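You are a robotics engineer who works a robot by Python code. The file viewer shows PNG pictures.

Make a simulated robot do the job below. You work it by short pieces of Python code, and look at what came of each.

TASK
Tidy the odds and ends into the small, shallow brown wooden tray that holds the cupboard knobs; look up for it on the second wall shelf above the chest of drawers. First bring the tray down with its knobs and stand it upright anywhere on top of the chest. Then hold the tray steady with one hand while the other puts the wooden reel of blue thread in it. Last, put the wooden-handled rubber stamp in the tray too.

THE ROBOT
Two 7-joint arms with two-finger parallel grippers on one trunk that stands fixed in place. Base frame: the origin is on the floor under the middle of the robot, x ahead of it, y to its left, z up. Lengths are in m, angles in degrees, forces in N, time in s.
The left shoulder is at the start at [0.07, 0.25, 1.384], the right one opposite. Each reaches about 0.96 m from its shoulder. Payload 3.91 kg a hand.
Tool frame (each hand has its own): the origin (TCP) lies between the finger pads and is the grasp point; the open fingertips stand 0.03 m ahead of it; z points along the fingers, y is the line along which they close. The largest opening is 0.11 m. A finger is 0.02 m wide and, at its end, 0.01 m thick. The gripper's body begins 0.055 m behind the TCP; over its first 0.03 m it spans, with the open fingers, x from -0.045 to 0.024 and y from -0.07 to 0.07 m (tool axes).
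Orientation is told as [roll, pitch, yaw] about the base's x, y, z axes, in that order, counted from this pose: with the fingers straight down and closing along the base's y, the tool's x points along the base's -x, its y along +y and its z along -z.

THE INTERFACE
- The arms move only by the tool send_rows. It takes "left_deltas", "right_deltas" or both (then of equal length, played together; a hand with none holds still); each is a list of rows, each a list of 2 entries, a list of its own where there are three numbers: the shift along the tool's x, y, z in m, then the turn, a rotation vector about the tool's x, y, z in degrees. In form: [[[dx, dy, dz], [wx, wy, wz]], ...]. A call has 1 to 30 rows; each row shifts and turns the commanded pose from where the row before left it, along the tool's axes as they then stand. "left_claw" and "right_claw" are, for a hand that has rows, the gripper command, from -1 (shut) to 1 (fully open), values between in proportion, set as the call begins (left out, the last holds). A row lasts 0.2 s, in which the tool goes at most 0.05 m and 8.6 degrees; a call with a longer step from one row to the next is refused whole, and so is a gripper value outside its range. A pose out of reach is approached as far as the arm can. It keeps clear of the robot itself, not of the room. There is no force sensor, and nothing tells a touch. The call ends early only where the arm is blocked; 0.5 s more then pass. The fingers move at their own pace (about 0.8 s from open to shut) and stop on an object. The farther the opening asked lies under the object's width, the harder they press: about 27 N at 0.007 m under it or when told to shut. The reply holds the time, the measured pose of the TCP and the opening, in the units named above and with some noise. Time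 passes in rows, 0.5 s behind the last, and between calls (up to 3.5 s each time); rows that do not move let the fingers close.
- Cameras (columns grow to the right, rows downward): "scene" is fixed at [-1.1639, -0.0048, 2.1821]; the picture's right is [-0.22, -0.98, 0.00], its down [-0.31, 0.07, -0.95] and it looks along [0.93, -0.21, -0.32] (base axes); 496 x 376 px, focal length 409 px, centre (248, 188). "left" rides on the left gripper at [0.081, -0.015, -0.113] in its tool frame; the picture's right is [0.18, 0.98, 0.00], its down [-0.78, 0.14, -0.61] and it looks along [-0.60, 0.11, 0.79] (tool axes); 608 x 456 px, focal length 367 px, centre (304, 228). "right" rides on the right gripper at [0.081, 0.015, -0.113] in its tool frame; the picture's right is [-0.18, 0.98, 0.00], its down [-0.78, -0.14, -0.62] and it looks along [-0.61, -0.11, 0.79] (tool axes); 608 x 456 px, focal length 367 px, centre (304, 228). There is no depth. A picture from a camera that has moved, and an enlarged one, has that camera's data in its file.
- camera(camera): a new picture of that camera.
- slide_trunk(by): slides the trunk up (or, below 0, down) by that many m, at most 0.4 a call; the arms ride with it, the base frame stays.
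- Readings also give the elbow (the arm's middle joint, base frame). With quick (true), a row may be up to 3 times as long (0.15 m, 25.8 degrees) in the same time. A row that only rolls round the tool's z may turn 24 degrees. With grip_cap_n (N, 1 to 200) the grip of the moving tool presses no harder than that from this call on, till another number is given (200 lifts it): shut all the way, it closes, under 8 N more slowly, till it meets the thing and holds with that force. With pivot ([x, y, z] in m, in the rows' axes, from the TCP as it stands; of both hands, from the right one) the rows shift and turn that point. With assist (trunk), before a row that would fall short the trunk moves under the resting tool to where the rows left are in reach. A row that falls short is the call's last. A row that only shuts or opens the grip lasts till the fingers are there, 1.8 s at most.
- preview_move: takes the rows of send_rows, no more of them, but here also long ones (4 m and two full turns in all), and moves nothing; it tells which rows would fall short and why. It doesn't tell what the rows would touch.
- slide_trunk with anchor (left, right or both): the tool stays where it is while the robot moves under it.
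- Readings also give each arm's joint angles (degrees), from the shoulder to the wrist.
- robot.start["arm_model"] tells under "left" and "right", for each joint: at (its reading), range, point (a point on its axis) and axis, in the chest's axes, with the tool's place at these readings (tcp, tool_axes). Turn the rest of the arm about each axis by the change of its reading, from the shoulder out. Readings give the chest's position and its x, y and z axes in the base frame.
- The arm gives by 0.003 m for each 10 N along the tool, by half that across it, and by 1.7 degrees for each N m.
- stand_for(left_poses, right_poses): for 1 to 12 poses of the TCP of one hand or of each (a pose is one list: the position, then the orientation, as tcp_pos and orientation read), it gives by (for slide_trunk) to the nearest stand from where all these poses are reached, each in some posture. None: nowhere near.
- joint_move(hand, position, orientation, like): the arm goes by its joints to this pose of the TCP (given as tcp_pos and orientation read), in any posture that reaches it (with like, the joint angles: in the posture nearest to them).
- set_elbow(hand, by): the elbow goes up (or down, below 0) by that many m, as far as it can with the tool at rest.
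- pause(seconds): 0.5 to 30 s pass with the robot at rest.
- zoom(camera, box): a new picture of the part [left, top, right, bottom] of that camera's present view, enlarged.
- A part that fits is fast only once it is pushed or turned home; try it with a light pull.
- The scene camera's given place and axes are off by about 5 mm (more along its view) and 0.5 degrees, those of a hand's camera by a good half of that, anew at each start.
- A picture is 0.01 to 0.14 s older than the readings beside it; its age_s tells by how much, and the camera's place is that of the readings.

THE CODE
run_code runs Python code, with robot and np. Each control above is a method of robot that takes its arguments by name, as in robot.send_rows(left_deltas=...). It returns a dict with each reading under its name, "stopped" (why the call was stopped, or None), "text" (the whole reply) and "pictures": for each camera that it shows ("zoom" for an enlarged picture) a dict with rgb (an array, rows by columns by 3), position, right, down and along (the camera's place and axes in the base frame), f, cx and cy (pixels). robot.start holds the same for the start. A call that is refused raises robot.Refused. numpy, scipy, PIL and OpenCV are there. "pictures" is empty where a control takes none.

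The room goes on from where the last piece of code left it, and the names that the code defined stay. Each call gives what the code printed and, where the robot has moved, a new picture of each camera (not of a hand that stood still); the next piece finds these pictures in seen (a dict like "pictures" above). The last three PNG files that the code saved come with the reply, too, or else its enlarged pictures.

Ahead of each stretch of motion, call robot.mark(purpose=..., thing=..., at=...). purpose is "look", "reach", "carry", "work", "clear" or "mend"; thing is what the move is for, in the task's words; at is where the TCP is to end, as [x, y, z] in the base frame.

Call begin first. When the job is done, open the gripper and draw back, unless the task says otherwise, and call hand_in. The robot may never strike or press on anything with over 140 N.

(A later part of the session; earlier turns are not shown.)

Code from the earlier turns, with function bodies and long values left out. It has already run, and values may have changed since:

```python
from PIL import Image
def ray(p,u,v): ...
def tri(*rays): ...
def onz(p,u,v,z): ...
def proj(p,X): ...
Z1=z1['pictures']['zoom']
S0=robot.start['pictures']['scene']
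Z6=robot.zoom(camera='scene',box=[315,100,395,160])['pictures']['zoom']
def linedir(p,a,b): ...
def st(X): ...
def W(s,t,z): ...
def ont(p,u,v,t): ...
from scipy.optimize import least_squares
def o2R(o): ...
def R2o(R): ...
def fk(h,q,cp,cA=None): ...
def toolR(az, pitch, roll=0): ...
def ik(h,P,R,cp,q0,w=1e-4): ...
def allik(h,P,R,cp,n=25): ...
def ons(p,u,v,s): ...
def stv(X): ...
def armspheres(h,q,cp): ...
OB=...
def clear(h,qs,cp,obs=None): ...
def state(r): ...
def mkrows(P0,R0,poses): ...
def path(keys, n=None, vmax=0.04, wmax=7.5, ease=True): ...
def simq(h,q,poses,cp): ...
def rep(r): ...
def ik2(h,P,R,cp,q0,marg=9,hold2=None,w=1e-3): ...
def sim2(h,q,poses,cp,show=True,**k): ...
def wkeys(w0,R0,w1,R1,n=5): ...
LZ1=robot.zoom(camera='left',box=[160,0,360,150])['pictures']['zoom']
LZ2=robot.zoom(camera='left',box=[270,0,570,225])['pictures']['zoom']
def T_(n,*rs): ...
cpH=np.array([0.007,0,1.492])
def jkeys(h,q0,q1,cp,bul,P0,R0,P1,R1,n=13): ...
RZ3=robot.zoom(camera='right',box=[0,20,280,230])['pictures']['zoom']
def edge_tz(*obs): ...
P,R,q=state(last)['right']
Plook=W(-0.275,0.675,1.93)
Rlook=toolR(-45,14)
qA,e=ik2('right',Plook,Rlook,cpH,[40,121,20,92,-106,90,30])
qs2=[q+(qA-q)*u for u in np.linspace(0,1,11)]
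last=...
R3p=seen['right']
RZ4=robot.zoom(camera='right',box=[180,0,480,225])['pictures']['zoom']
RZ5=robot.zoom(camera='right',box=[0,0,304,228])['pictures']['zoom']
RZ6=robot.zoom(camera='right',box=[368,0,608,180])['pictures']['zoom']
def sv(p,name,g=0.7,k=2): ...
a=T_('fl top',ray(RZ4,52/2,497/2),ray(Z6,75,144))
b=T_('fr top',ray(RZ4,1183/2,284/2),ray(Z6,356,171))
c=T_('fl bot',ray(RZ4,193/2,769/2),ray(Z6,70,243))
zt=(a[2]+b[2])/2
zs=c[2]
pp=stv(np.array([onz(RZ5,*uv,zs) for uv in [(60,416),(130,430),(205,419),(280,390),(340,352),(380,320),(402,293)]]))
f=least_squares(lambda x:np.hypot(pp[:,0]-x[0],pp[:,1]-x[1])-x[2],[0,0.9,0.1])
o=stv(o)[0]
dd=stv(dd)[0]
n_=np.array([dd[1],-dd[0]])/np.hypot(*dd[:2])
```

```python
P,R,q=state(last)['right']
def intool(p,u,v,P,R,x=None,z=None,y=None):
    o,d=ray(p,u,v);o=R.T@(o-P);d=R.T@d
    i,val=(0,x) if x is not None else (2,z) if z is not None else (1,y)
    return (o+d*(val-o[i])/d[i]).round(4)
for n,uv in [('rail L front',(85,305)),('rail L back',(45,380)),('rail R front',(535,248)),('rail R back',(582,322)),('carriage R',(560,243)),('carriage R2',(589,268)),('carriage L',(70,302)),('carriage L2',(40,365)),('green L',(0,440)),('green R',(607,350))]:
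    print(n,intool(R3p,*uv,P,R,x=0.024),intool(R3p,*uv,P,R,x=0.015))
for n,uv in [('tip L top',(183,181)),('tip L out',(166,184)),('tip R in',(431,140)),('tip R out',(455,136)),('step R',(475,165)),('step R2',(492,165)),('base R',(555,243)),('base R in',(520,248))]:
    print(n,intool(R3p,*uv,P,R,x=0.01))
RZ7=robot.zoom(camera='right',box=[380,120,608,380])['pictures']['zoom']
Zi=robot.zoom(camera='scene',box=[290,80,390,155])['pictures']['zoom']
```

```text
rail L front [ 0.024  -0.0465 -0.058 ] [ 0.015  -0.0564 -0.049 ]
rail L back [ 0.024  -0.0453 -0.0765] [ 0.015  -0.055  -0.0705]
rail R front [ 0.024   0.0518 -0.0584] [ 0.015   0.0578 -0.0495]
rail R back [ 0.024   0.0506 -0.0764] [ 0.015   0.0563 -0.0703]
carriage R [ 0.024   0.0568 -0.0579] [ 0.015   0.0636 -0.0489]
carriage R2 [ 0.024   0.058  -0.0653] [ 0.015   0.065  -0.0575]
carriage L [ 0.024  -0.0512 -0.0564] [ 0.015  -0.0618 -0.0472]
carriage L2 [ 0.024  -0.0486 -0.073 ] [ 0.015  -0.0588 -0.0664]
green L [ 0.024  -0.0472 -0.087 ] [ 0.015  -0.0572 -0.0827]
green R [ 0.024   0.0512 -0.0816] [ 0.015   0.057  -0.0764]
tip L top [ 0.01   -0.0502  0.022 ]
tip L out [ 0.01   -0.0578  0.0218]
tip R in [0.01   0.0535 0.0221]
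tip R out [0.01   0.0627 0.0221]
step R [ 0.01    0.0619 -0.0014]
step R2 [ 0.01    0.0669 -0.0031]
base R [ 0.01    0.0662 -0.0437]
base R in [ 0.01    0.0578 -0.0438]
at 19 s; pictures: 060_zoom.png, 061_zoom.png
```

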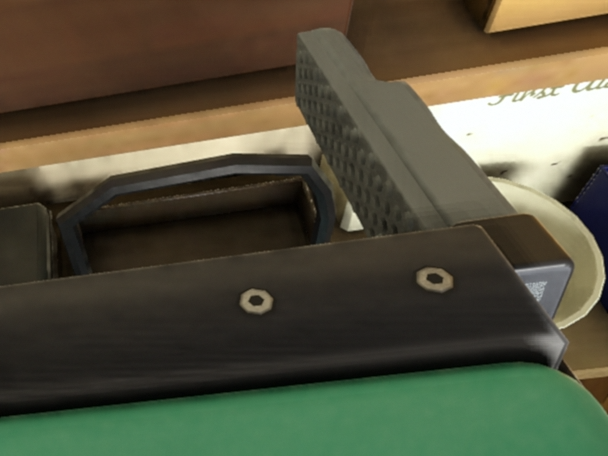

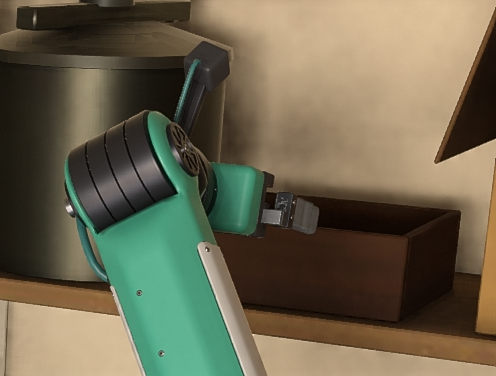

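```python
for t_ in (0.80,0.81,0.85): print('flap tip',st(ont(Z6,389,78,t_)),'hinge',st(ont(Z1,378,2,t_)),'tray fr top',st(ont(Z6,356,171,t_)))
zc=1.086
for n,p,uv,z in [('fl',LZ2,(70,417),zc),('fr',LZ2,(553,221),zc),('bl',LZ1,(12,103),zc),('left',LZ1,(300,455),zc),('left R',RZ3,(285,0),zc),('bl R',RZ3,(516,58),zc),('stick fl',RZ3,(33,214),zc+.014),('stick bl',RZ3,(160,215),zc+.015),('stick b',RZ3,(189,455),zc+.015),('stamp fr',RZ3,(364,152),zc+.015),('stamp fl',RZ3,(369,58),zc+.015),('box fl',LZ2,(235,118),zc)]:
    print(n,st(onz(p,*uv,z)))
def rect(c,a,L=0.191,D=0.155):
    u=np.array([np.cos(a),np.sin(a)]);v=np.array([-u[1],u[0]]);return np.array([c+u*L/2*i+v*D/2*j for i,j in((1,1),(-1,1),(-1,-1),(1,-1))]),u,v
def polypts(p,n=25): p=np.array(p);return np.vstack([np.linspace(p[i],p[(i+1)%len(p)],n) for i in range(len(p))])
obs=np.vstack([polypts([(-0.064,0.606),(-0.061,0.665),(-0.44,0.684),(-0.443,0.625)],60),polypts([(-0.008,0.795),(0.051,0.798),(0.05,0.828),(-0.009,0.825)],8),
   np.array([-0.148,0.82])+0.017*np.c_[np.cos(np.linspace(0,6.28,16)),np.sin(np.linspace(0,6.28,16))],polypts([(-0.277,0.742),(-0.257,0.93),(-0.46,0.93),(-0.47,0.75)],20)])
res=[]
for a in np.radians(np.arange(0,180,3)):
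    best=None
    u=np.array([np.cos(a),np.sin(a)]);v=np.array([-u[1],u[0]])
    G=np.array(np.meshgrid(np.arange(-0.2,0.05,0.003),np.arange(0.55,0.85,0.003))).reshape(2,-1).T
    du=np.abs((obs@u)[None]-(G@u)[:,None])-0.0955;dv=np.abs((obs@v)[None]-(G@v)[:,None])-0.0775
    cl=np.maximum(du,dv).min(1)
    ex=0.0955*abs(u)+0.0775*abs(v)
    oh=np.maximum.reduce([G[:,0]+ex[0]-0.076,0.505-(G[:,1]-ex[1]),G[:,1]+ex[1]-0.918])
    oh[cl<0.006]=9;i=oh.argmin();res.append((round(oh[i],3),round(np.degrees(a)),G[i].round(3)))
for r_ in sorted(res,key=lambda x:x[0])[:12]: print(r_)
```

```text
flap tip [-0.393   0.8     1.9532] hinge [-0.4316  0.8     2.076 ] tray fr top [-0.3781  0.8     1.8932]
flap tip [-0.3903  0.81    1.9518] hinge [-0.4291  0.81    2.0754] tray fr top [-0.3754  0.81    1.8915]
flap tip [-0.3796  0.85    1.9462] hinge [-0.4194  0.85    2.0727] tray fr top [-0.3643  0.85    1.8843]
fl [0.0747 0.5042 1.086 ]
fr [-0.477   0.5048  1.086 ]
bl [0.074  0.9238 1.086 ]
left [0.0745 0.6108 1.086 ]
left R [0.0707 0.7454 1.086 ]
bl R [0.0702 0.9195 1.086 ]
stick fl [-0.0648  0.6052  1.1   ]
stick bl [-0.0614  0.6656  1.101 ]
stick b [-0.2158  0.6736  1.101 ]
stamp fr [-0.0118  0.7909  1.101 ]
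stamp fl [0.0471 0.7931 1.101 ]
box fl [-0.2841  0.7453  1.086 ]
(np.float64(0.025), 87, array([0.019, 0.58 ]))
(np.float64(0.027), 90, array([0.025, 0.574]))
(np.float64(0.028), 93, array([0.022, 0.679]))
(np.float64(0.03), 84, array([0.019, 0.58 ]))
(np.float64(0.033), 96, array([0.022, 0.676]))
(np.float64(0.034), 81, array([0.016, 0.577]))
(np.float64(0.036), 78, array([0.016, 0.58 ]))
(np.float64(0.037), 99, array([0.022, 0.676]))
(np.float64(0.04), 75, array([0.016, 0.58 ]))
(np.float64(0.042), 102, array([0.022, 0.679]))
(np.float64(0.043), 72, array([0.016, 0.577]))
(np.float64(0.046), 105, array([0.022, 0.679]))
at 19 s; pictures: none, as the robot has not moved
```

```python
P,R,q=state(last)['right']
Rg=toolR(-45,45);Pg=W(-0.2015,0.853,1.876);Ppre=Pg-Rg[:,2]*0.075
pl=path([(P,R),(Ppre,Rg)],vmax=0.035,wmax=6.5)
qs=sim2('right',q,pl,cpH)
print('in');qs=sim2('right',qs[-1],path([(Ppre,Rg),(Pg,Rg)]),cpH)
print('out');keys=[(Pg,Rg),(Pg+W(-0.01,-0.02,0.015),Rg),(W(-0.21,0.655,1.89),Rg),(W(-0.17,0.60,1.78),toolR(-30,45)),(W(-0.06,0.56,1.55),toolR(5,45)),(W(0.02,0.525,1.3),toolR(45,45)),(W(0.04,0.52,1.14),toolR(45,45))]
qs=sim2('right',qs[-1],path(keys),cpH)
```

```text
[  35.  123.   20.   87. -103.   86.   31.] el [-0.44   0.384  1.685] wr [-0.268  0.51   1.988] tcp [-0.268  0.691  1.931] 
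[ 27. 126.  21.  80. -98.  87.  30.] el [-0.419  0.388  1.713] wr [-0.253  0.542  2.007] tcp [-0.253  0.715  1.93 ] 
[ 20. 129.  23.  72. -93.  88.  28.] el [-0.392  0.396  1.739] wr [-0.238  0.575  2.025] tcp [-0.238  0.74   1.93 ] 
[ 12. 132.  25.  63. -88.  90.  25.] el [-0.36   0.408  1.763] wr [-0.223  0.611  2.042] tcp [-0.223  0.764  1.93 ] 
[  3. 135.  27.  52. -83.  93.  20.] el [-0.319  0.425  1.783] wr [-0.208  0.648  2.057] tcp [-0.208  0.789  1.929] 
[ -1. 137.  28.  47. -81.  94.  18.] el [-0.297  0.434  1.79 ] wr [-0.202  0.666  2.063] tcp [-0.202  0.8    1.929] 
in
[ -2. 135.  28.  48. -81.  92.  18.] el [-0.3    0.441  1.783] wr [-0.202  0.68   2.049] tcp [-0.202  0.815  1.914] 
[ -3. 133.  27.  49. -82.  89.  19.] el [-0.304  0.454  1.771] wr [-0.202  0.707  2.022] tcp [-0.202  0.841  1.888] 
[ -4. 132.  27.  49. -82.  88.  19.] el [-0.304  0.46   1.766] wr [-0.202  0.719  2.01 ] tcp [-0.202  0.853  1.876] 
out
[ -3. 133.  27.  49. -82.  90.  18.] el [-0.308  0.452  1.77 ] wr [-0.209  0.704  2.024] tcp [-0.209  0.838  1.89 ] 
[  5. 131.  25.  57. -84.  93.  22.] el [-0.338  0.433  1.763] wr [-0.22   0.666  2.025] tcp [-0.22   0.8    1.891] 
[ 11. 130.  24.  65. -85.  96.  25.] el [-0.363  0.416  1.754] wr [-0.224  0.627  2.025] tcp [-0.224  0.761  1.891] 
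[ 17. 129.  24.  71. -85. 100.  29.] el [-0.382  0.401  1.747] wr [-0.224  0.587  2.025] tcp [-0.224  0.721  1.891] 
[ 21. 129.  24.  77. -84. 103.  32.] el [-0.396  0.387  1.742] wr [-0.219  0.548  2.025] tcp [-0.219  0.682  1.89 ] 
[ 24. 129.  25.  82. -82. 105.  36.] el [-0.405  0.378  1.737] wr [-0.209  0.512  2.021] tcp [-0.205  0.647  1.887] 
[ 29. 125.  24.  91. -80. 106.  38.] el [-0.424  0.385  1.709] wr [-0.208  0.494  1.99 ] tcp [-0.192  0.627  1.855] 
[ 34. 121.  23.  99. -80. 106.  40.] el [-0.438  0.396  1.678] wr [-0.207  0.482  1.954] tcp [-0.182  0.614  1.819] 
[ 39. 116.  20. 106. -80. 106.  41.] el [-0.449  0.408  1.646] wr [-0.205  0.471  1.918] tcp [-0.171  0.601  1.783] 
[ 45. 111.  16. 112. -79. 106.  42.] el [-0.453  0.425  1.612] wr [-0.203  0.463  1.883] tcp [-0.157  0.59   1.748] 
[ 51. 106.  11. 118. -79. 106.  42.] el [-0.45   0.446  1.578] wr [-0.198  0.46   1.848] tcp [-0.14   0.582  1.714] 
[ 64. 100.  -0. 123. -80. 106.  42.] el [-0.443  0.467  1.542] wr [-0.191  0.46   1.813] tcp [-0.122  0.576  1.679] 
[ 74. 106. -17. 128. -77.  95.  38.] el [-0.464  0.436  1.539] wr [-0.183  0.462  1.778] tcp [-0.104  0.571  1.644] 
[ 78. 109. -27. 132. -76.  86.  35.] el [-0.477  0.415  1.535] wr [-0.175  0.466  1.744] tcp [-0.086  0.568  1.609] 
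[ 80. 112. -36. 136. -76.  78.  30.] el [-0.485  0.4    1.532] wr [-0.167  0.471  1.708] tcp [-0.07   0.563  1.574] 
[ 81. 114. -44. 139. -76.  70.  25.] el [-0.491  0.387  1.529] wr [-0.161  0.476  1.672] tcp [-0.055  0.558  1.537] 
[ 82. 115. -52. 142. -77.  63.  20.] el [-0.495  0.379  1.528] wr [-0.155  0.481  1.635] tcp [-0.041  0.552  1.501] 
[ 81. 116. -59. 143. -79.  56.  14.] el [-0.495  0.378  1.528] wr [-0.148  0.487  1.599] tcp [-0.027  0.546  1.464] 
[ 79. 115. -66. 144. -81.  50.   7.] el [-0.492  0.385  1.529] wr [-0.14   0.496  1.563] tcp [-0.014  0.54   1.428] SHORT
[ 77. 113. -73. 144. -83.  44.   0.] el [-0.487  0.396  1.53 ] wr [-0.132  0.503  1.525] tcp [-0.002  0.534  1.39 ] 
[ 74. 111. -79. 143. -85.  38.  -7.] el [-0.479  0.412  1.53 ] wr [-0.124  0.51   1.487] tcp [0.009 0.529 1.352] 
[ 72. 108. -85. 141. -85.  34. -16.] el [-0.468  0.433  1.527] wr [-0.117  0.521  1.448] tcp [0.017 0.526 1.314] 
[ 68. 104. -89. 139. -90.  29. -17.] el [-0.456  0.452  1.522] wr [-0.11   0.524  1.41 ] tcp [0.024 0.524 1.275] 
[ 66. 101. -94. 137. -99.  24. -12.] el [-0.442  0.472  1.514] wr [-0.104  0.522  1.371] tcp [0.03  0.522 1.236] 
[  64.   97.  -99.  135. -110.   19.   -5.] el [-0.427  0.492  1.502] wr [-0.099  0.521  1.331] tcp [0.035 0.521 1.197] 
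[  62.   93. -103.  131. -123.   15.    5.] el [-0.41   0.51   1.488] wr [-0.096  0.52   1.292] tcp [0.039 0.52  1.158] 
[  61.   91. -105.  129. -130.   13.   11.] el [-0.402  0.518  1.481] wr [-0.094  0.52   1.274] tcp [0.04 0.52 1.14]
at 19 s; pictures: none, as the robot has not moved
```

```python
def claw(w): return -1+2*w/0.11
rows=mkrows(P,R,pl)
robot.mark(purpose='reach',thing='brown wooden tray (its left wall)',at=Pg.round(3).tolist())
r=robot.send_rows(right_deltas=rows,right_claw=claw(0.021));last=r;rep(r)
cmdR=(Ppre.copy(),Rg.copy())
```

```text
t 20.8 stopped: None chest [ 0.003 -0.004  1.493]
  left tcp(s,t,z) [0.2183 0.3628 1.2976] ori [0.5, 76.5, 98.5] w 0.1101 q [4.5, -8.5, -25.0, 126.3, 52.6, -80.1, 139.7] elbow [ 0.2113 -0.0447  1.1027]
  right tcp(s,t,z) [-0.2015  0.7951  1.9291] ori [0.1, 45.1, 134.9] w 0.0211 q [0.3, 137.3, 26.1, 48.3, -79.5, 93.7, 19.0] elbow [-0.303   0.4269  1.7907]
at 21 s; pictures: scene, right
```

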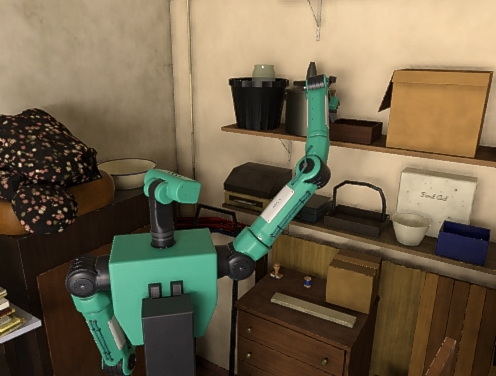

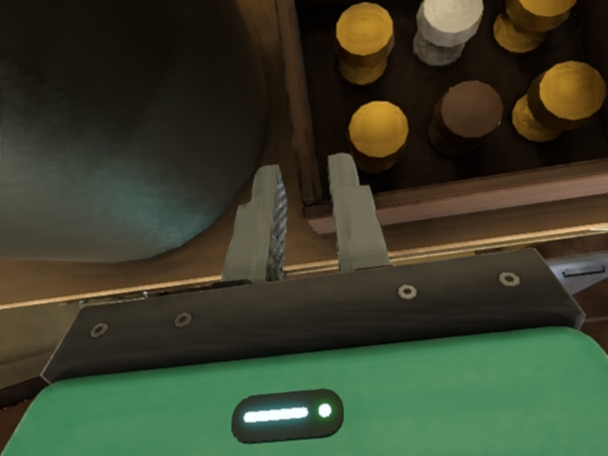

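```python
R4p=seen['right']
RZ8=robot.zoom(camera='right',box=[200,60,440,240])['pictures']['zoom']
RZ9=robot.zoom(camera='right',box=[268,0,608,255])['pictures']['zoom']
sv(RZ8,'a.png',g=0.55);sv(RZ9,'b.png',g=0.55);sv(R4p,'c.png',g=0.55)
```

```text
at 21 s; pictures: a.png, b.png, c.png
```

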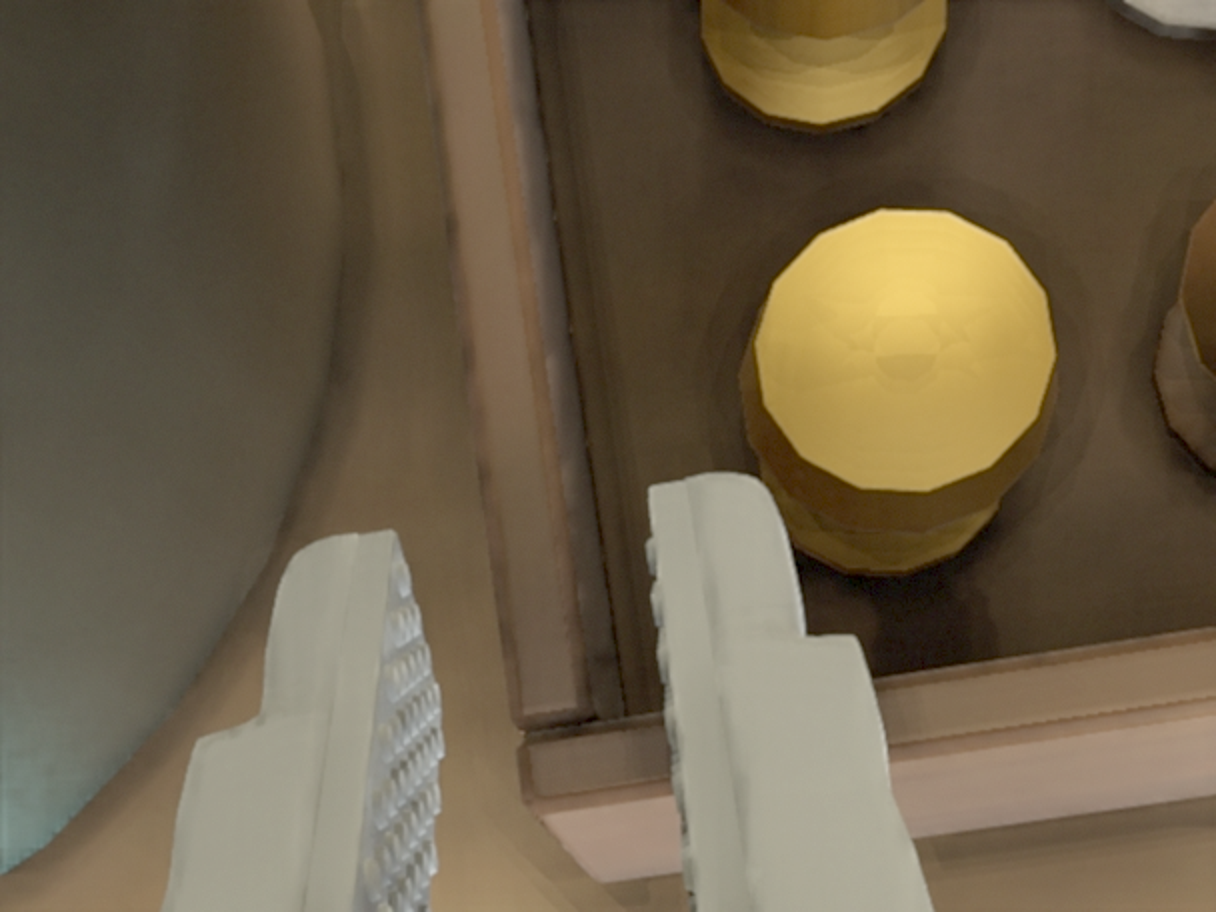

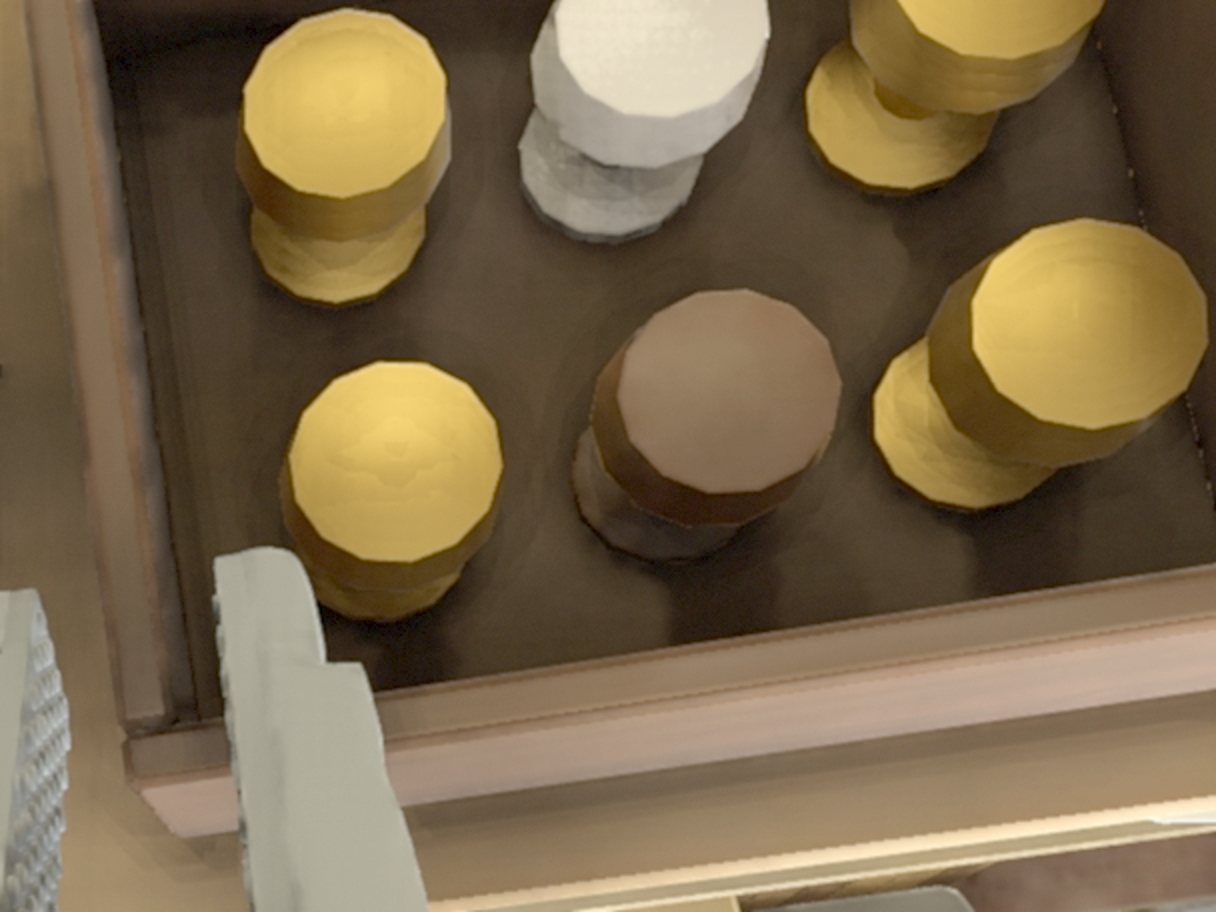

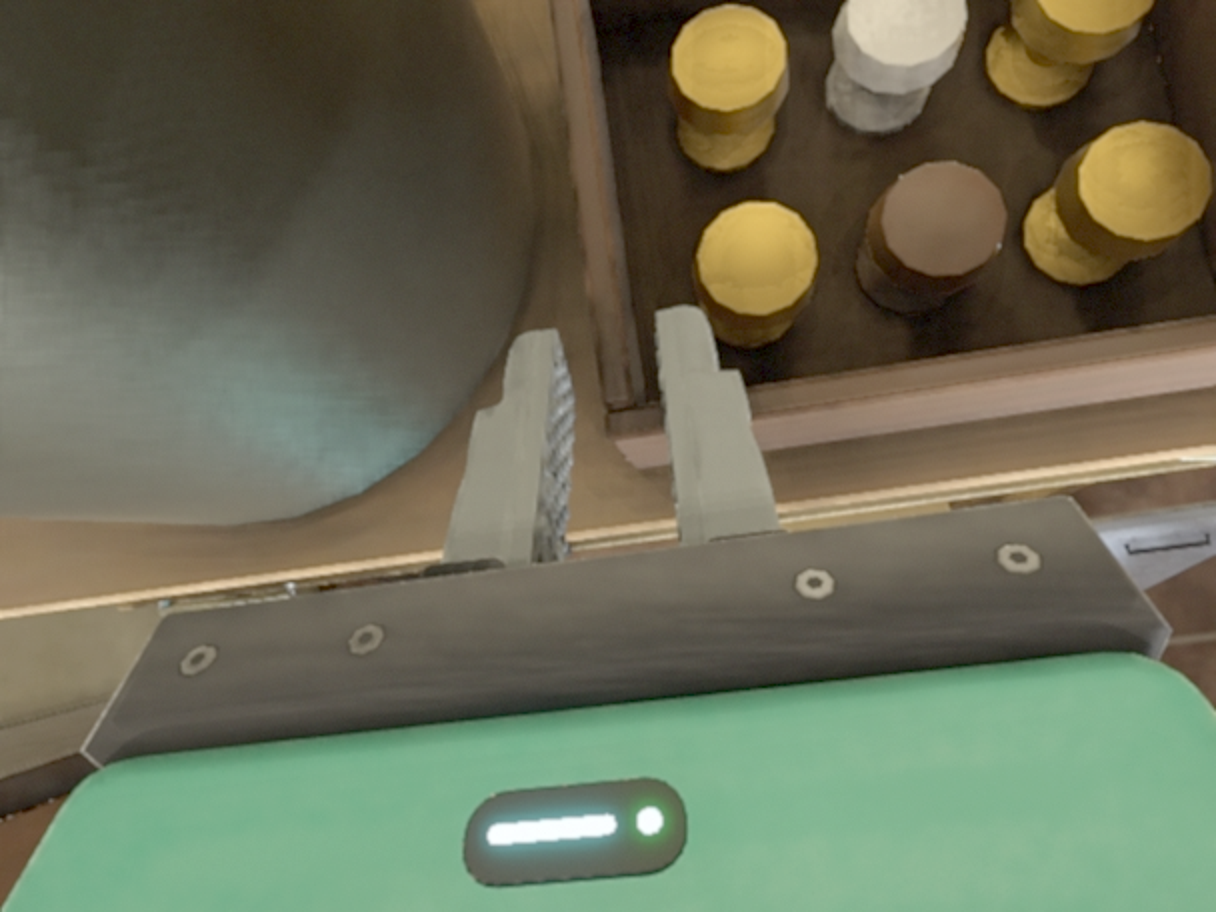

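```python
P,R,q=state(last)['right']
a=T_('fl top',ray(RZ4,52/2,497/2),ray(RZ8,523/2,800/2))
c=T_('fl bot',ray(RZ4,193/2,769/2),ray(RZ8,602/2,882/2))
k1=T_('knob back-left',ray(RZ4,357/2,267/2),ray(RZ9,345/2,103/2))
k2=T_('knob front-left',ray(RZ4,345/2,412/2),ray(RZ9,395/2,461/2))
k3=T_('knob white',ray(RZ4,572/2,216/2),ray(RZ9,662/2,25/2))
zt=a[2]
for n,uv in [('outer front',(517,720)),('inner front',(590,710)),('outer back',(425,0)),('inner back',(503,0)),('front wall outer',(1216,700)),('front wall inner',(1216,628))]:
    print(n,st(onz(RZ8,uv[0]/2,uv[1]/2,zt)))
print('knob edge',st(onz(RZ8,740/2,385/2,k2[2]-0.008)),st(onz(RZ8,1057/2,385/2,k2[2]-0.008)))
for n,uv in [('L tip inner',(393,531)),('R tip inner',(649,487)),('L out',(285,575)),('R out',(778,505)),('L step',(197,740)),('R step',(856,636))]:
    print(n,intool(RZ8,uv[0]/2,uv[1]/2,P,R,z=0.03),intool(RZ8,uv[0]/2,uv[1]/2,P,R,x=0.008))
pp=stv(np.array([onz(R4p,uv[0]/2,uv[1]/2,c[2]) for uv in [(250,524),(360,492),(430,440),(500,355),(535,250),(530,170)]]))
f=least_squares(lambda x:np.hypot(pp[:,0]-x[0],pp[:,1]-x[1])-x[2],[0,0.9,0.1]);print('pot',f.x,f.fun.round(4))
print('shelf edge',st(onz(R4p,450,245,c[2])),edge_tz((R4p,450,246),(RZ4,300,383)))
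print('rail L',intool(R4p,163/2,613/2,P,R,z=-0.055),intool(R4p,1072/2,497/2,P,R,z=-0.055),intool(R4p,85/2,750/2,P,R,x=0.021),intool(R4p,1170/2,630/2,P,R,x=0.021))
```

```text
fl top [-0.1987  0.8016  1.8969] [0.0001 0.0001]
fl bot [-0.2002  0.8004  1.8303] [0.0001 0.0001]
knob back-left [-0.2437  0.9067  1.8716] [0. 0.]
knob front-left [-0.2425  0.847   1.874 ] [0.0003 0.0003]
knob white [-0.2922  0.9087  1.8723] [0.0002 0.0002]
outer front [-0.1991  0.8091  1.8969]
inner front [-0.2059  0.809   1.8969]
outer back [-0.1991  0.8814  1.8969]
inner back [-0.2067  0.8799  1.8969]
front wall outer [-0.2611  0.8015  1.8969]
front wall inner [-0.2621  0.8079  1.8969]
knob edge [-0.2251  0.849   1.866 ] [-0.2586  0.843   1.866 ]
L tip inner [ 0.0095 -0.009   0.03  ] [ 0.008  -0.0095  0.033 ]
R tip inner [0.0098 0.0129 0.03  ] [0.008  0.0128 0.0335]
L out [ 0.007  -0.0191  0.03  ] [ 0.008  -0.0187  0.0282]
R out [0.0062 0.0233 0.03  ] [0.008  0.0231 0.0267]
L step [-0.0083 -0.0315  0.03  ] [ 0.008  -0.0229  0.0046]
R step [-0.0077  0.0288  0.03  ] [0.008  0.0265 0.0053]
pot [-0.07251761  0.90504469  0.10505724] [ 0.0003 -0.     -0.0009  0.0004  0.0009 -0.0007]
shelf edge [-0.2794  0.7824  1.8303] (array([0.7817, 1.8322]), array([-0., -0.]))
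rail L [ 0.0253 -0.0469 -0.055 ] [ 0.0257  0.0529 -0.055 ] [ 0.021  -0.0509 -0.0692] [ 0.021   0.0559 -0.0684]
at 21 s; pictures: none, as the robot has not moved
```

```python
P,R,q=state(last)['right']
Pg=W(-0.1997,0.8470,1.879)
pl=path([(P,R),(Pg,Rg)],vmax=0.022)
r=robot.send_rows(right_deltas=mkrows(P,R,pl),right_claw=claw(0.017));last=r;rep(r)
```

```text
t 22.4 stopped: None chest [ 0.002 -0.004  1.493]
  left tcp(s,t,z) [0.2182 0.3627 1.2976] ori [0.5, 76.5, 98.5] w 0.1101 q [4.5, -8.5, -25.0, 126.2, 52.6, -80.1, 139.7] elbow [ 0.2132 -0.0439  1.0992]
  right tcp(s,t,z) [-0.2004  0.8491  1.8786] ori [0.3, 45.1, 135.1] w 0.0171 q [-2.8, 132.7, 26.0, 50.5, -82.0, 88.2, 20.1] elbow [-0.3088  0.454   1.7665]
at 22 s; pictures: scene, right
```

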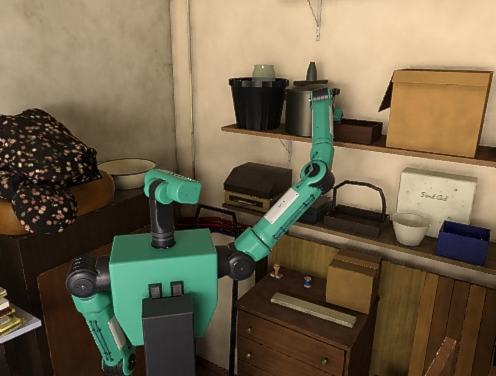

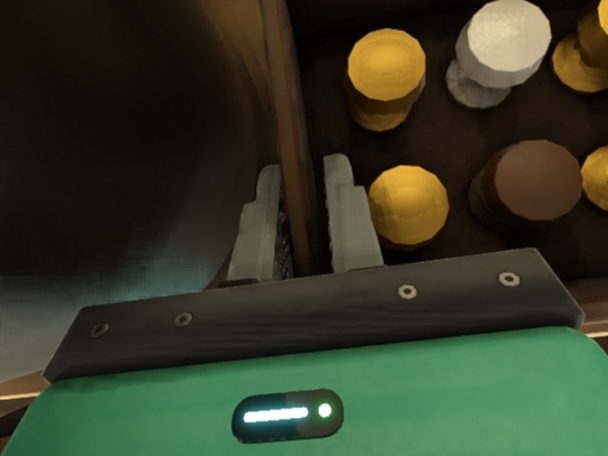

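```python
R5p=seen['right']
Z0=[[0,0,0],[0,0,0]]
robot.mark(purpose='carry',thing='brown wooden tray with its knobs',at=W(0.04,0.52,1.135).round(3).tolist())
r=robot.send_rows(right_deltas=[Z0],right_claw=-1);last=r;rep(r)
R6p=robot.camera(camera='right')['pictures']['right']
P,R,q=state(last)['right']
if 0.002<r['right_width']<0.009:
    pl=[(P+W(-0.001,-0.001,0.004),R),(P+W(-0.003,-0.004,0.011),R),(P+W(-0.005,-0.008,0.018),R)]
    r=robot.send_rows(right_deltas=mkrows(P,R,pl));last=r;rep(r)
```

```text
t 23.0 stopped: None chest [ 0.003 -0.004  1.493]
  left tcp(s,t,z) [0.2186 0.3631 1.2974] ori [0.6, 76.5, 98.6] w 0.1101 q [4.5, -8.5, -25.0, 126.2, 52.6, -80.1, 139.7] elbow [ 0.2132 -0.0439  1.0992]
  right tcp(s,t,z) [-0.1995  0.8489  1.8773] ori [0.1, 45.1, 135.1] w 0.0077 q [-2.9, 132.6, 26.0, 50.5, -81.9, 88.1, 20.1] elbow [-0.3088  0.454   1.7665]
t 25.0 stopped: None chest [ 0.004 -0.004  1.492]
  left tcp(s,t,z) [0.2186 0.3637 1.2973] ori [0.8, 76.6, 98.8] w 0.1101 q [4.5, -8.5, -24.9, 126.3, 52.7, -80.1, 139.7] elbow [ 0.2132 -0.0439  1.0992]
  right tcp(s,t,z) [-0.2024  0.8422  1.8976] ori [-0.1, 44.8, 135.0] w 0.0082 q [-3.8, 134.8, 26.6, 46.4, -80.4, 89.7, 17.9] elbow [-0.2956  0.4463  1.7819]
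at 25 s; pictures: scene, right
```

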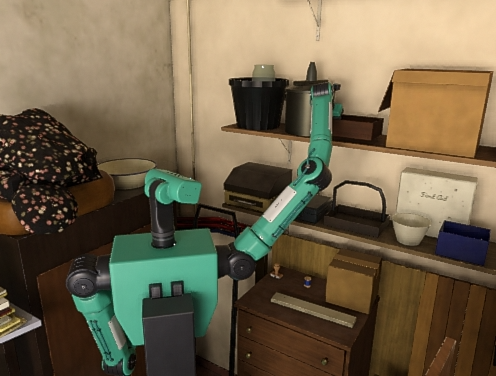

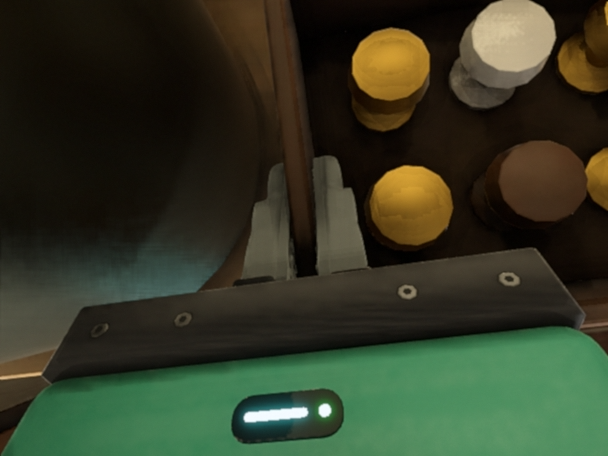

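```python
R7p=seen['right']
Zj=robot.zoom(camera='scene',box=[315,100,395,160])['pictures']['zoom']
sv(Zj,'a.png',g=0.7)
d=np.hstack([R6p['rgb'],R7p['rgb']]);Image.fromarray(np.clip((d/255.)**0.6*255,0,255).astype(np.uint8)).save('b.png')
```

```text
at 25 s; pictures: a.png, b.png
```

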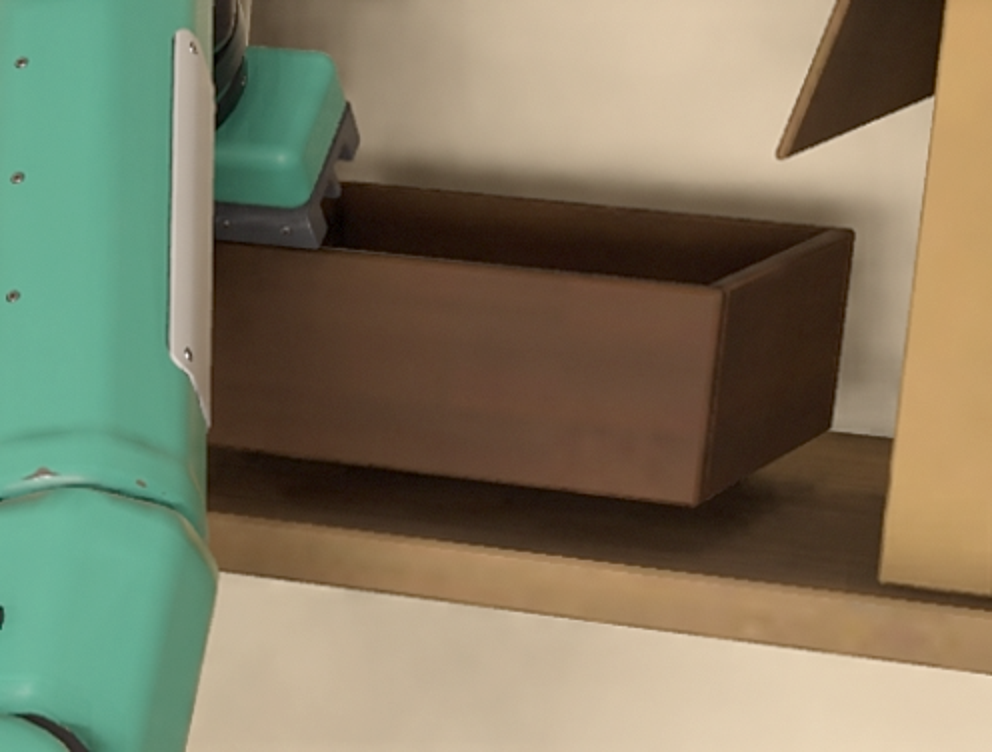

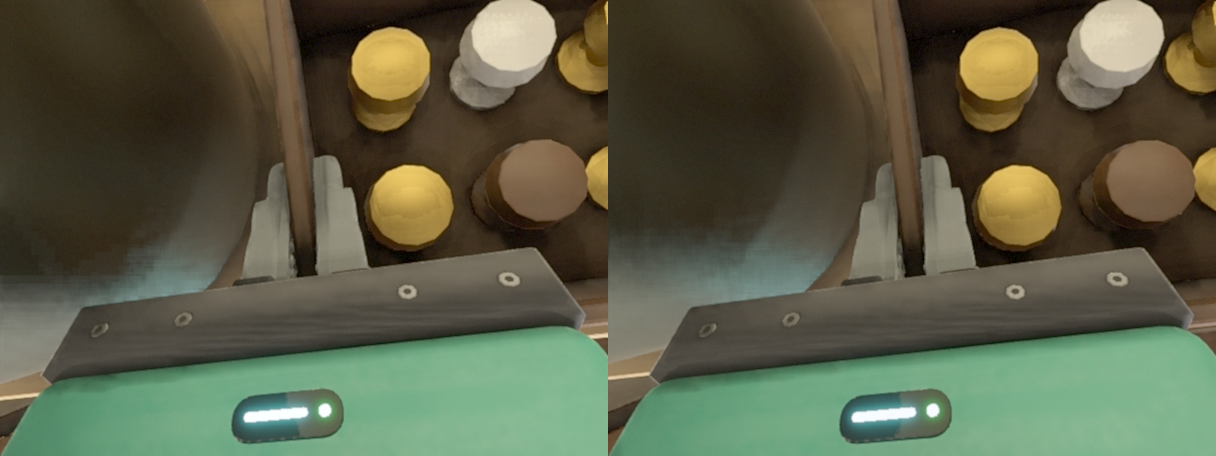

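```python
Pgr=W(-0.1995,0.8489,1.8773);Rgr=toolR(-45,45)
TR=np.array([Rgr.T@(W(s_,t_,z_)-Pgr) for s_ in np.linspace(-0.196,-0.382,5) for t_ in np.linspace(0.8015,0.954,5) for z_ in(1.830,1.897)])
OB2={'shelf2':[(-1.2,0.4),(0.781,1.1),(1.808,1.830)],'shelf1':[(-1.2,0.4),(0.785,1.1),(1.39,1.72)],'cbox':[(-0.47,-0.26),(0.735,0.93),(1.09,1.31)],'lefthand':[(0.15,0.30),(0.2,0.44),(1.24,1.42)],'stick':[(-0.44,-0.062),(0.605,0.68),(1.08,1.102)]}
def trayclear(poses):
    res={}
    for i,(P,R) in enumerate(poses):
        X=stv(P+TR@R.T)
        for k,b in OB2.items():
            b=np.array(b);d=np.linalg.norm(np.maximum(0,np.maximum(b[:,0]-X,X-b[:,1])),axis=1).min()
            if k not in res or d<res[k][0]: res[k]=(round(float(d),3),i)
    return res
P,R,q=state(last)['right']
Phov=W(-0.006,0.520,1.175);Rpl=toolR(45,45)
keys=[(P,R),(W(-0.215,0.74,1.90),Rg),(W(-0.21,0.645,1.892),Rg),(W(-0.185,0.60,1.79),toolR(-36,45)),(W(-0.12,0.575,1.60),toolR(-5,45)),(W(-0.055,0.555,1.39),toolR(30,45)),(W(-0.012,0.53,1.25),toolR(43,45)),(Phov,Rpl)]
pl=path(keys,vmax=0.036,wmax=6)
print(len(pl))
qs=sim2('right',q,pl,cpH);print(clear('right',qs,cpH));print(trayclear(pl))
rows=mkrows(P,R,pl);print(robot.preview_move(right_deltas=rows[:30])['text'])
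```

```text
28
[ -1. 134.  26.  50. -81.  91.  19.] el [-0.309  0.443  1.776] wr [-0.206  0.689  2.033] tcp [-0.206  0.823  1.899] 
[  6. 133.  25.  58. -82.  94.  23.] el [-0.336  0.425  1.77 ] wr [-0.212  0.654  2.034] tcp [-0.211  0.788  1.9  ] 
[ 11. 132.  24.  64. -83.  97.  26.] el [-0.358  0.409  1.764] wr [-0.214  0.618  2.034] tcp [-0.214  0.752  1.9  ] 
[ 16. 131.  23.  70. -83.  99.  29.] el [-0.376  0.395  1.757] wr [-0.216  0.582  2.034] tcp [-0.216  0.716  1.9  ] 
[ 21. 131.  23.  76. -83. 102.  32.] el [-0.391  0.381  1.75 ] wr [-0.216  0.546  2.032] tcp [-0.216  0.681  1.897] 
[ 25. 131.  23.  81. -81. 105.  36.] el [-0.403  0.369  1.744] wr [-0.21   0.511  2.027] tcp [-0.21   0.646  1.892] 
[ 29. 128.  23.  89. -80. 106.  38.] el [-0.421  0.372  1.722] wr [-0.209  0.49   2.001] tcp [-0.201  0.624  1.867] 
[ 34. 124.  20.  96. -80. 106.  41.] el [-0.437  0.378  1.695] wr [-0.208  0.479  1.968] tcp [-0.194  0.612  1.834] 
[ 39. 121.  18. 103. -80. 106.  43.] el [-0.45   0.386  1.667] wr [-0.207  0.47   1.934] tcp [-0.188  0.603  1.8  ] 
[ 44. 116.  14. 109. -80. 106.  43.] el [-0.458  0.4    1.635] wr [-0.208  0.463  1.901] tcp [-0.178  0.594  1.767] 
[ 51. 111.  10. 115. -80. 106.  43.] el [-0.461  0.419  1.599] wr [-0.209  0.461  1.868] tcp [-0.167  0.588  1.733] 
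[ 62. 106.   0. 120. -80. 106.  41.] el [-0.46   0.437  1.562] wr [-0.209  0.461  1.834] tcp [-0.155  0.584  1.7  ] 
[ 73. 108. -15. 124. -78.  99.  38.] el [-0.474  0.419  1.546] wr [-0.209  0.464  1.801] tcp [-0.143  0.581  1.666] 
[ 80. 112. -26. 128. -76.  91.  34.] el [-0.487  0.396  1.535] wr [-0.208  0.468  1.767] tcp [-0.131  0.578  1.633] 
[ 84. 115. -36. 132. -74.  83.  29.] el [-0.496  0.375  1.524] wr [-0.206  0.472  1.734] tcp [-0.12   0.575  1.599] 
[ 87. 118. -44. 135. -74.  77.  23.] el [-0.503  0.358  1.515] wr [-0.205  0.478  1.7  ] tcp [-0.109  0.572  1.565] 
[ 89. 120. -52. 137. -73.  71.  16.] el [-0.508  0.346  1.508] wr [-0.203  0.485  1.666] tcp [-0.098  0.569  1.531] 
[ 90. 122. -60. 139. -74.  65.  10.] el [-0.511  0.337  1.502] wr [-0.2    0.493  1.632] tcp [-0.088  0.566  1.497] 
[ 90. 122. -68. 140. -74.  60.   2.] el [-0.512  0.334  1.499] wr [-0.197  0.502  1.598] tcp [-0.077  0.563  1.463] 
[ 90. 122. -75. 141. -75.  55.  -5.] el [-0.511  0.335  1.497] wr [-0.192  0.511  1.564] tcp [-0.067  0.56   1.429] 
[ 89. 121. -82. 140. -75.  51. -13.] el [-0.509  0.342  1.497] wr [-0.186  0.519  1.53 ] tcp [-0.057  0.556  1.395] 
[ 88. 120. -88. 141. -77.  46. -17.] el [-0.506  0.352  1.499] wr [-0.177  0.522  1.496] tcp [-0.046  0.55   1.362] 
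[ 86. 117. -94. 141. -81.  41. -19.] el [-0.501  0.368  1.502] wr [-0.166  0.523  1.463] tcp [-0.034  0.544  1.329] 
[ 84. 114. -99. 140. -84.  36. -22.] el [-0.493  0.387  1.504] wr [-0.156  0.523  1.43 ] tcp [-0.022  0.538  1.295] 
[  82.  111. -105.  138.  -87.   31.  -25.] el [-0.483  0.408  1.504] wr [-0.148  0.525  1.396] tcp [-0.014  0.532  1.261] 
[  80.  108. -110.  136.  -90.   25.  -26.] el [-0.472  0.429  1.503] wr [-0.143  0.524  1.361] tcp [-0.009  0.527  1.226] 
[  78.  104. -115.  134.  -95.   19.  -25.] el [-0.459  0.449  1.5  ] wr [-0.141  0.521  1.325] tcp [-0.006  0.522  1.191] 
[  77.  102. -117.  133.  -97.   17.  -24.] el [-0.453  0.459  1.498] wr [-0.14   0.52   1.309] tcp [-0.006  0.52   1.175] 
{'chest': (0.057, 27, 'tip'), 'shelf1': (0.148, 16, 'tip'), 'shelf2': (0.041, 0, 'tip')}
{'shelf2': (0.02, 4), 'shelf1': (0.008, 16), 'cbox': (0.111, 19), 'lefthand': (0.099, 26), 'stick': (0.027, 27)}
every row is in reach
at 25 s; pictures: scene
```

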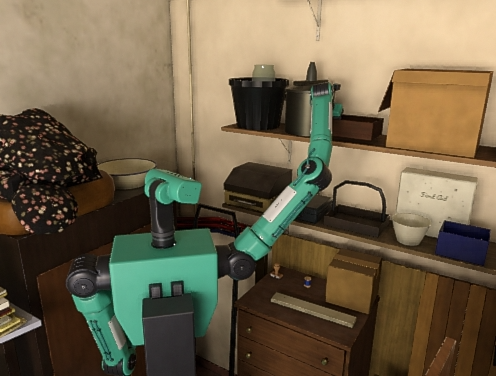

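```python
keys=[(P,R),(W(-0.215,0.74,1.90),Rg),(W(-0.21,0.64,1.893),Rg),(W(-0.195,0.585,1.79),toolR(-36,45)),(W(-0.165,0.55,1.60),toolR(-3,45)),(W(-0.115,0.535,1.39),toolR(32,45)),(W(-0.03,0.523,1.245),toolR(44,45)),(Phov,Rpl)]
pl=path(keys,vmax=0.036,wmax=6)
print(len(pl))
qs=sim2('right',q,pl,cpH);print(clear('right',qs,cpH));tc=trayclear(pl);print(tc)
rows=mkrows(P,R,pl);pv=robot.preview_move(right_deltas=rows[:30])['text'];print(pv)
```

```text
29
[ -1. 134.  26.  50. -81.  91.  19.] el [-0.309  0.443  1.776] wr [-0.206  0.689  2.033] tcp [-0.206  0.823  1.899] 
[  5. 133.  25.  57. -82.  94.  23.] el [-0.335  0.426  1.77 ] wr [-0.211  0.654  2.034] tcp [-0.211  0.788  1.9  ] 
[ 11. 132.  24.  64. -83.  96.  26.] el [-0.357  0.41   1.764] wr [-0.214  0.619  2.034] tcp [-0.214  0.754  1.9  ] 
[ 16. 131.  23.  70. -83.  99.  29.] el [-0.375  0.396  1.758] wr [-0.215  0.584  2.034] tcp [-0.215  0.718  1.9  ] 
[ 20. 131.  23.  75. -83. 102.  32.] el [-0.389  0.382  1.751] wr [-0.214  0.549  2.032] tcp [-0.214  0.684  1.898] 
[ 24. 131.  23.  80. -81. 105.  35.] el [-0.402  0.37   1.746] wr [-0.211  0.514  2.029] tcp [-0.212  0.649  1.894] 
[ 29. 130.  22.  87. -79. 106.  38.] el [-0.419  0.363  1.73 ] wr [-0.212  0.486  2.011] tcp [-0.206  0.62   1.877] 
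[ 35. 127.  19.  95. -78. 106.  40.] el [-0.437  0.363  1.705] wr [-0.214  0.47   1.981] tcp [-0.203  0.604  1.846] 
[ 40. 124.  16. 102. -78. 106.  42.] el [-0.452  0.367  1.678] wr [-0.216  0.459  1.948] tcp [-0.199  0.592  1.814] 
[ 46. 120.  13. 108. -78. 106.  43.] el [-0.463  0.377  1.647] wr [-0.218  0.451  1.915] tcp [-0.193  0.583  1.781] 
[ 54. 115.   8. 113. -77. 106.  42.] el [-0.471  0.393  1.61 ] wr [-0.225  0.446  1.882] tcp [-0.187  0.575  1.748] 
[ 65. 111.  -1. 118. -77. 106.  39.] el [-0.475  0.407  1.571] wr [-0.233  0.444  1.849] tcp [-0.182  0.569  1.714] 
[ 77. 112. -15. 123. -74. 101.  35.] el [-0.487  0.392  1.543] wr [-0.24   0.444  1.815] tcp [-0.177  0.563  1.68 ] 
[ 86. 116. -27. 127. -71.  95.  30.] el [-0.5    0.367  1.521] wr [-0.247  0.446  1.78 ] tcp [-0.172  0.557  1.646] 
[ 92. 120. -37. 130. -69.  89.  23.] el [-0.509  0.343  1.5  ] wr [-0.253  0.449  1.746] tcp [-0.167  0.552  1.612] 
[ 97. 124. -46. 134. -68.  84.  16.] el [-0.515  0.321  1.481] wr [-0.257  0.453  1.712] tcp [-0.161  0.547  1.578] 
[100. 127. -54. 136. -67.  80.   9.] el [-0.518  0.303  1.463] wr [-0.26   0.46   1.678] tcp [-0.155  0.543  1.543] 
[103. 129. -62. 138. -67.  76.   1.] el [-0.519  0.288  1.448] wr [-0.26   0.468  1.644] tcp [-0.148  0.541  1.509] 
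[104. 131. -71. 139. -67.  72.  -6.] el [-0.519  0.278  1.436] wr [-0.259  0.478  1.609] tcp [-0.14   0.54   1.475] 
[106. 132. -78. 140. -68.  69. -14.] el [-0.518  0.273  1.427] wr [-0.256  0.488  1.575] tcp [-0.131  0.538  1.441] 
[106. 133. -86. 140. -69.  66. -22.] el [-0.517  0.272  1.422] wr [-0.25   0.499  1.542] tcp [-0.121  0.536  1.407] 
[106. 132. -94. 140. -71.  63. -27.] el [-0.516  0.276  1.42 ] wr [-0.24   0.506  1.509] tcp [-0.109  0.534  1.375] 
[ 106.  130. -100.  141.  -75.   59.  -29.] el [-0.515  0.287  1.422] wr [-0.224  0.509  1.478] tcp [-0.092  0.531  1.344] 
[ 105.  128. -107.  141.  -79.   54.  -30.] el [-0.513  0.306  1.426] wr [-0.206  0.512  1.449] tcp [-0.072  0.528  1.315] 
[ 105.  124. -114.  140.  -83.   48.  -31.] el [-0.508  0.331  1.431] wr [-0.186  0.516  1.42 ] tcp [-0.052  0.526  1.286] 
[ 105.  119. -121.  138.  -86.   43.  -32.] el [-0.5    0.358  1.436] wr [-0.169  0.519  1.39 ] tcp [-0.035  0.524  1.256] 
[ 105.  115. -128.  137.  -90.   37.  -31.] el [-0.49   0.385  1.441] wr [-0.156  0.52   1.358] tcp [-0.022  0.522  1.223] 
[ 105.  110. -135.  134.  -95.   30.  -29.] el [-0.478  0.413  1.446] wr [-0.145  0.52   1.324] tcp [-0.01  0.52  1.19] 
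[ 104.  108. -138.  133.  -97.   26.  -28.] el [-0.47   0.428  1.451] wr [-0.14   0.52   1.309] tcp [-0.006  0.52   1.175] 
{'chest': (0.057, 28, 'tip'), 'shelf2': (0.041, 0, 'tip')}
{'shelf2': (0.021, 4), 'shelf1': (0.033, 16), 'cbox': (0.075, 20), 'lefthand': (0.1, 27), 'stick': (0.027, 28)}
every row is in reach
at 25 s; pictures: scene
```

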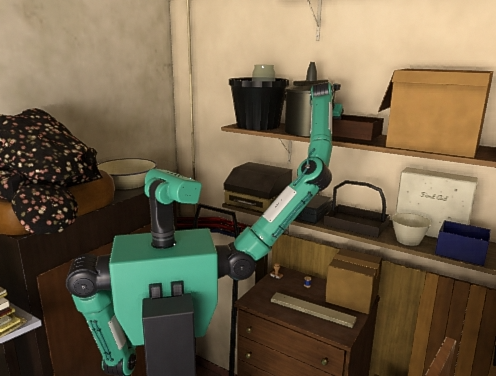

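```python
Zk=robot.zoom(camera='scene',box=[376,280,496,376])['pictures']['zoom']
L3=robot.camera(camera='left')['pictures']['left']
LZ3=robot.zoom(camera='left',box=[408,0,608,150])['pictures']['zoom']
for t_ in (0.2,0.3,0.4,0.6,0.8,0.9):
    X=ont(S0,452,338,t_);print(t_,st(X),[proj(L3,np.r_[X[:2],z]).round() for z in (X[2],0.8,0.4,0.0)])
print([proj(S0,fk('right',qq,cpH)[2][3]).round() for qq in qs[10::3]])
sv(Zk,'a.png',k=1.5);sv(LZ3,'b.png',k=1);sv(L3,'c.png',k=1)
```

```text
0.2 [-0.8002  0.2     1.4796] [array([1170., -101.]), array([632., 250.]), array([529., 317.]), array([467., 357.])]
0.3 [-0.7976  0.3     1.4107] [array([953., -58.]), array([596., 222.]), array([505., 294.]), array([450., 337.])]
0.4 [-0.795   0.4     1.3418] [array([805., -30.]), array([563., 197.]), array([483., 272.]), array([433., 319.])]
0.6 [-0.7899  0.6     1.204 ] [array([617.,   7.]), array([504., 153.]), array([442., 233.]), array([402., 285.])]
0.8 [-0.7847  0.8     1.0662] [array([503.,  29.]), array([454., 115.]), array([405., 198.]), array([373., 253.])]
0.9 [-0.7822  0.9     0.9973] [array([461.,  38.]), array([431.,  98.]), array([389., 182.]), array([360., 239.])]
[array([356., 235.]), array([360., 265.]), array([357., 292.]), array([353., 306.]), array([353., 305.]), array([356., 289.]), array([355., 274.])]
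at 25 s; pictures: a.png, b.png, c.png
```

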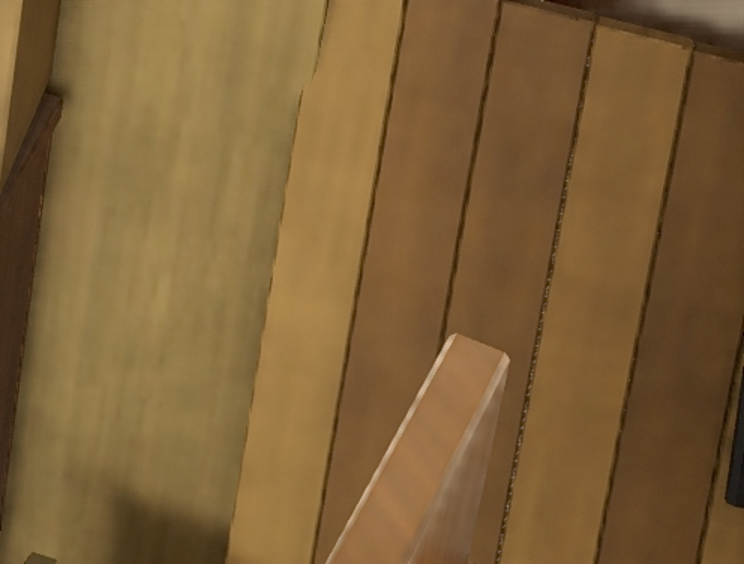

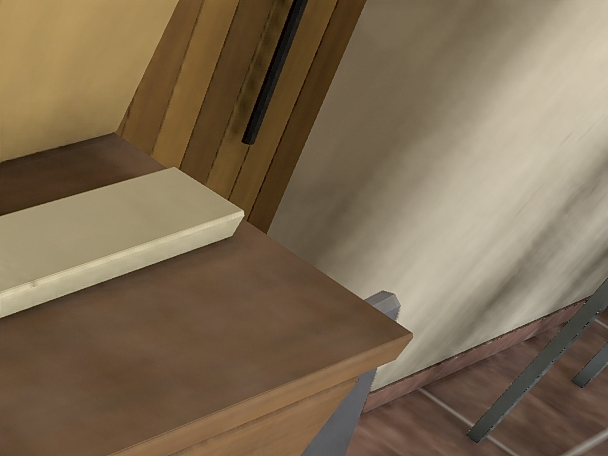

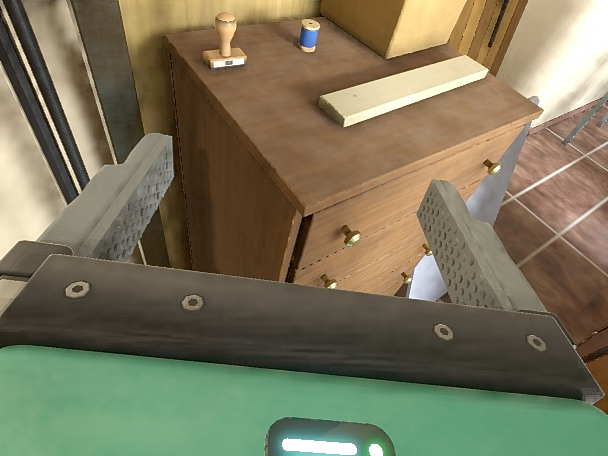

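```python
robot.mark(purpose='carry',thing='brown wooden tray with its knobs',at=W(-0.02,0.518,1.134).round(3).tolist())
r=robot.send_rows(right_deltas=rows);last=r;rep(r)
L4=robot.camera(camera='left')['pictures']['left'];sv(L4,'a.png',k=2)
```

```text
t 31.3 stopped: None chest [ 0.002 -0.004  1.492]
  left tcp(s,t,z) [0.2184 0.3623 1.2964] ori [0.4, 76.5, 98.4] w 0.1101 q [4.5, -8.4, -25.0, 126.2, 52.7, -80.0, 139.7] elbow [ 0.2116 -0.0458  1.1002]
  right tcp(s,t,z) [-0.0112  0.5226  1.1725] ori [-0.6, 43.7, -135.2] w 0.0082 q [92.0, 104.3, -128.3, 132.8, -97.5, 22.6, -25.4] elbow [-0.464   0.4452  1.4778]
at 31 s; pictures: scene, right, a.png
```

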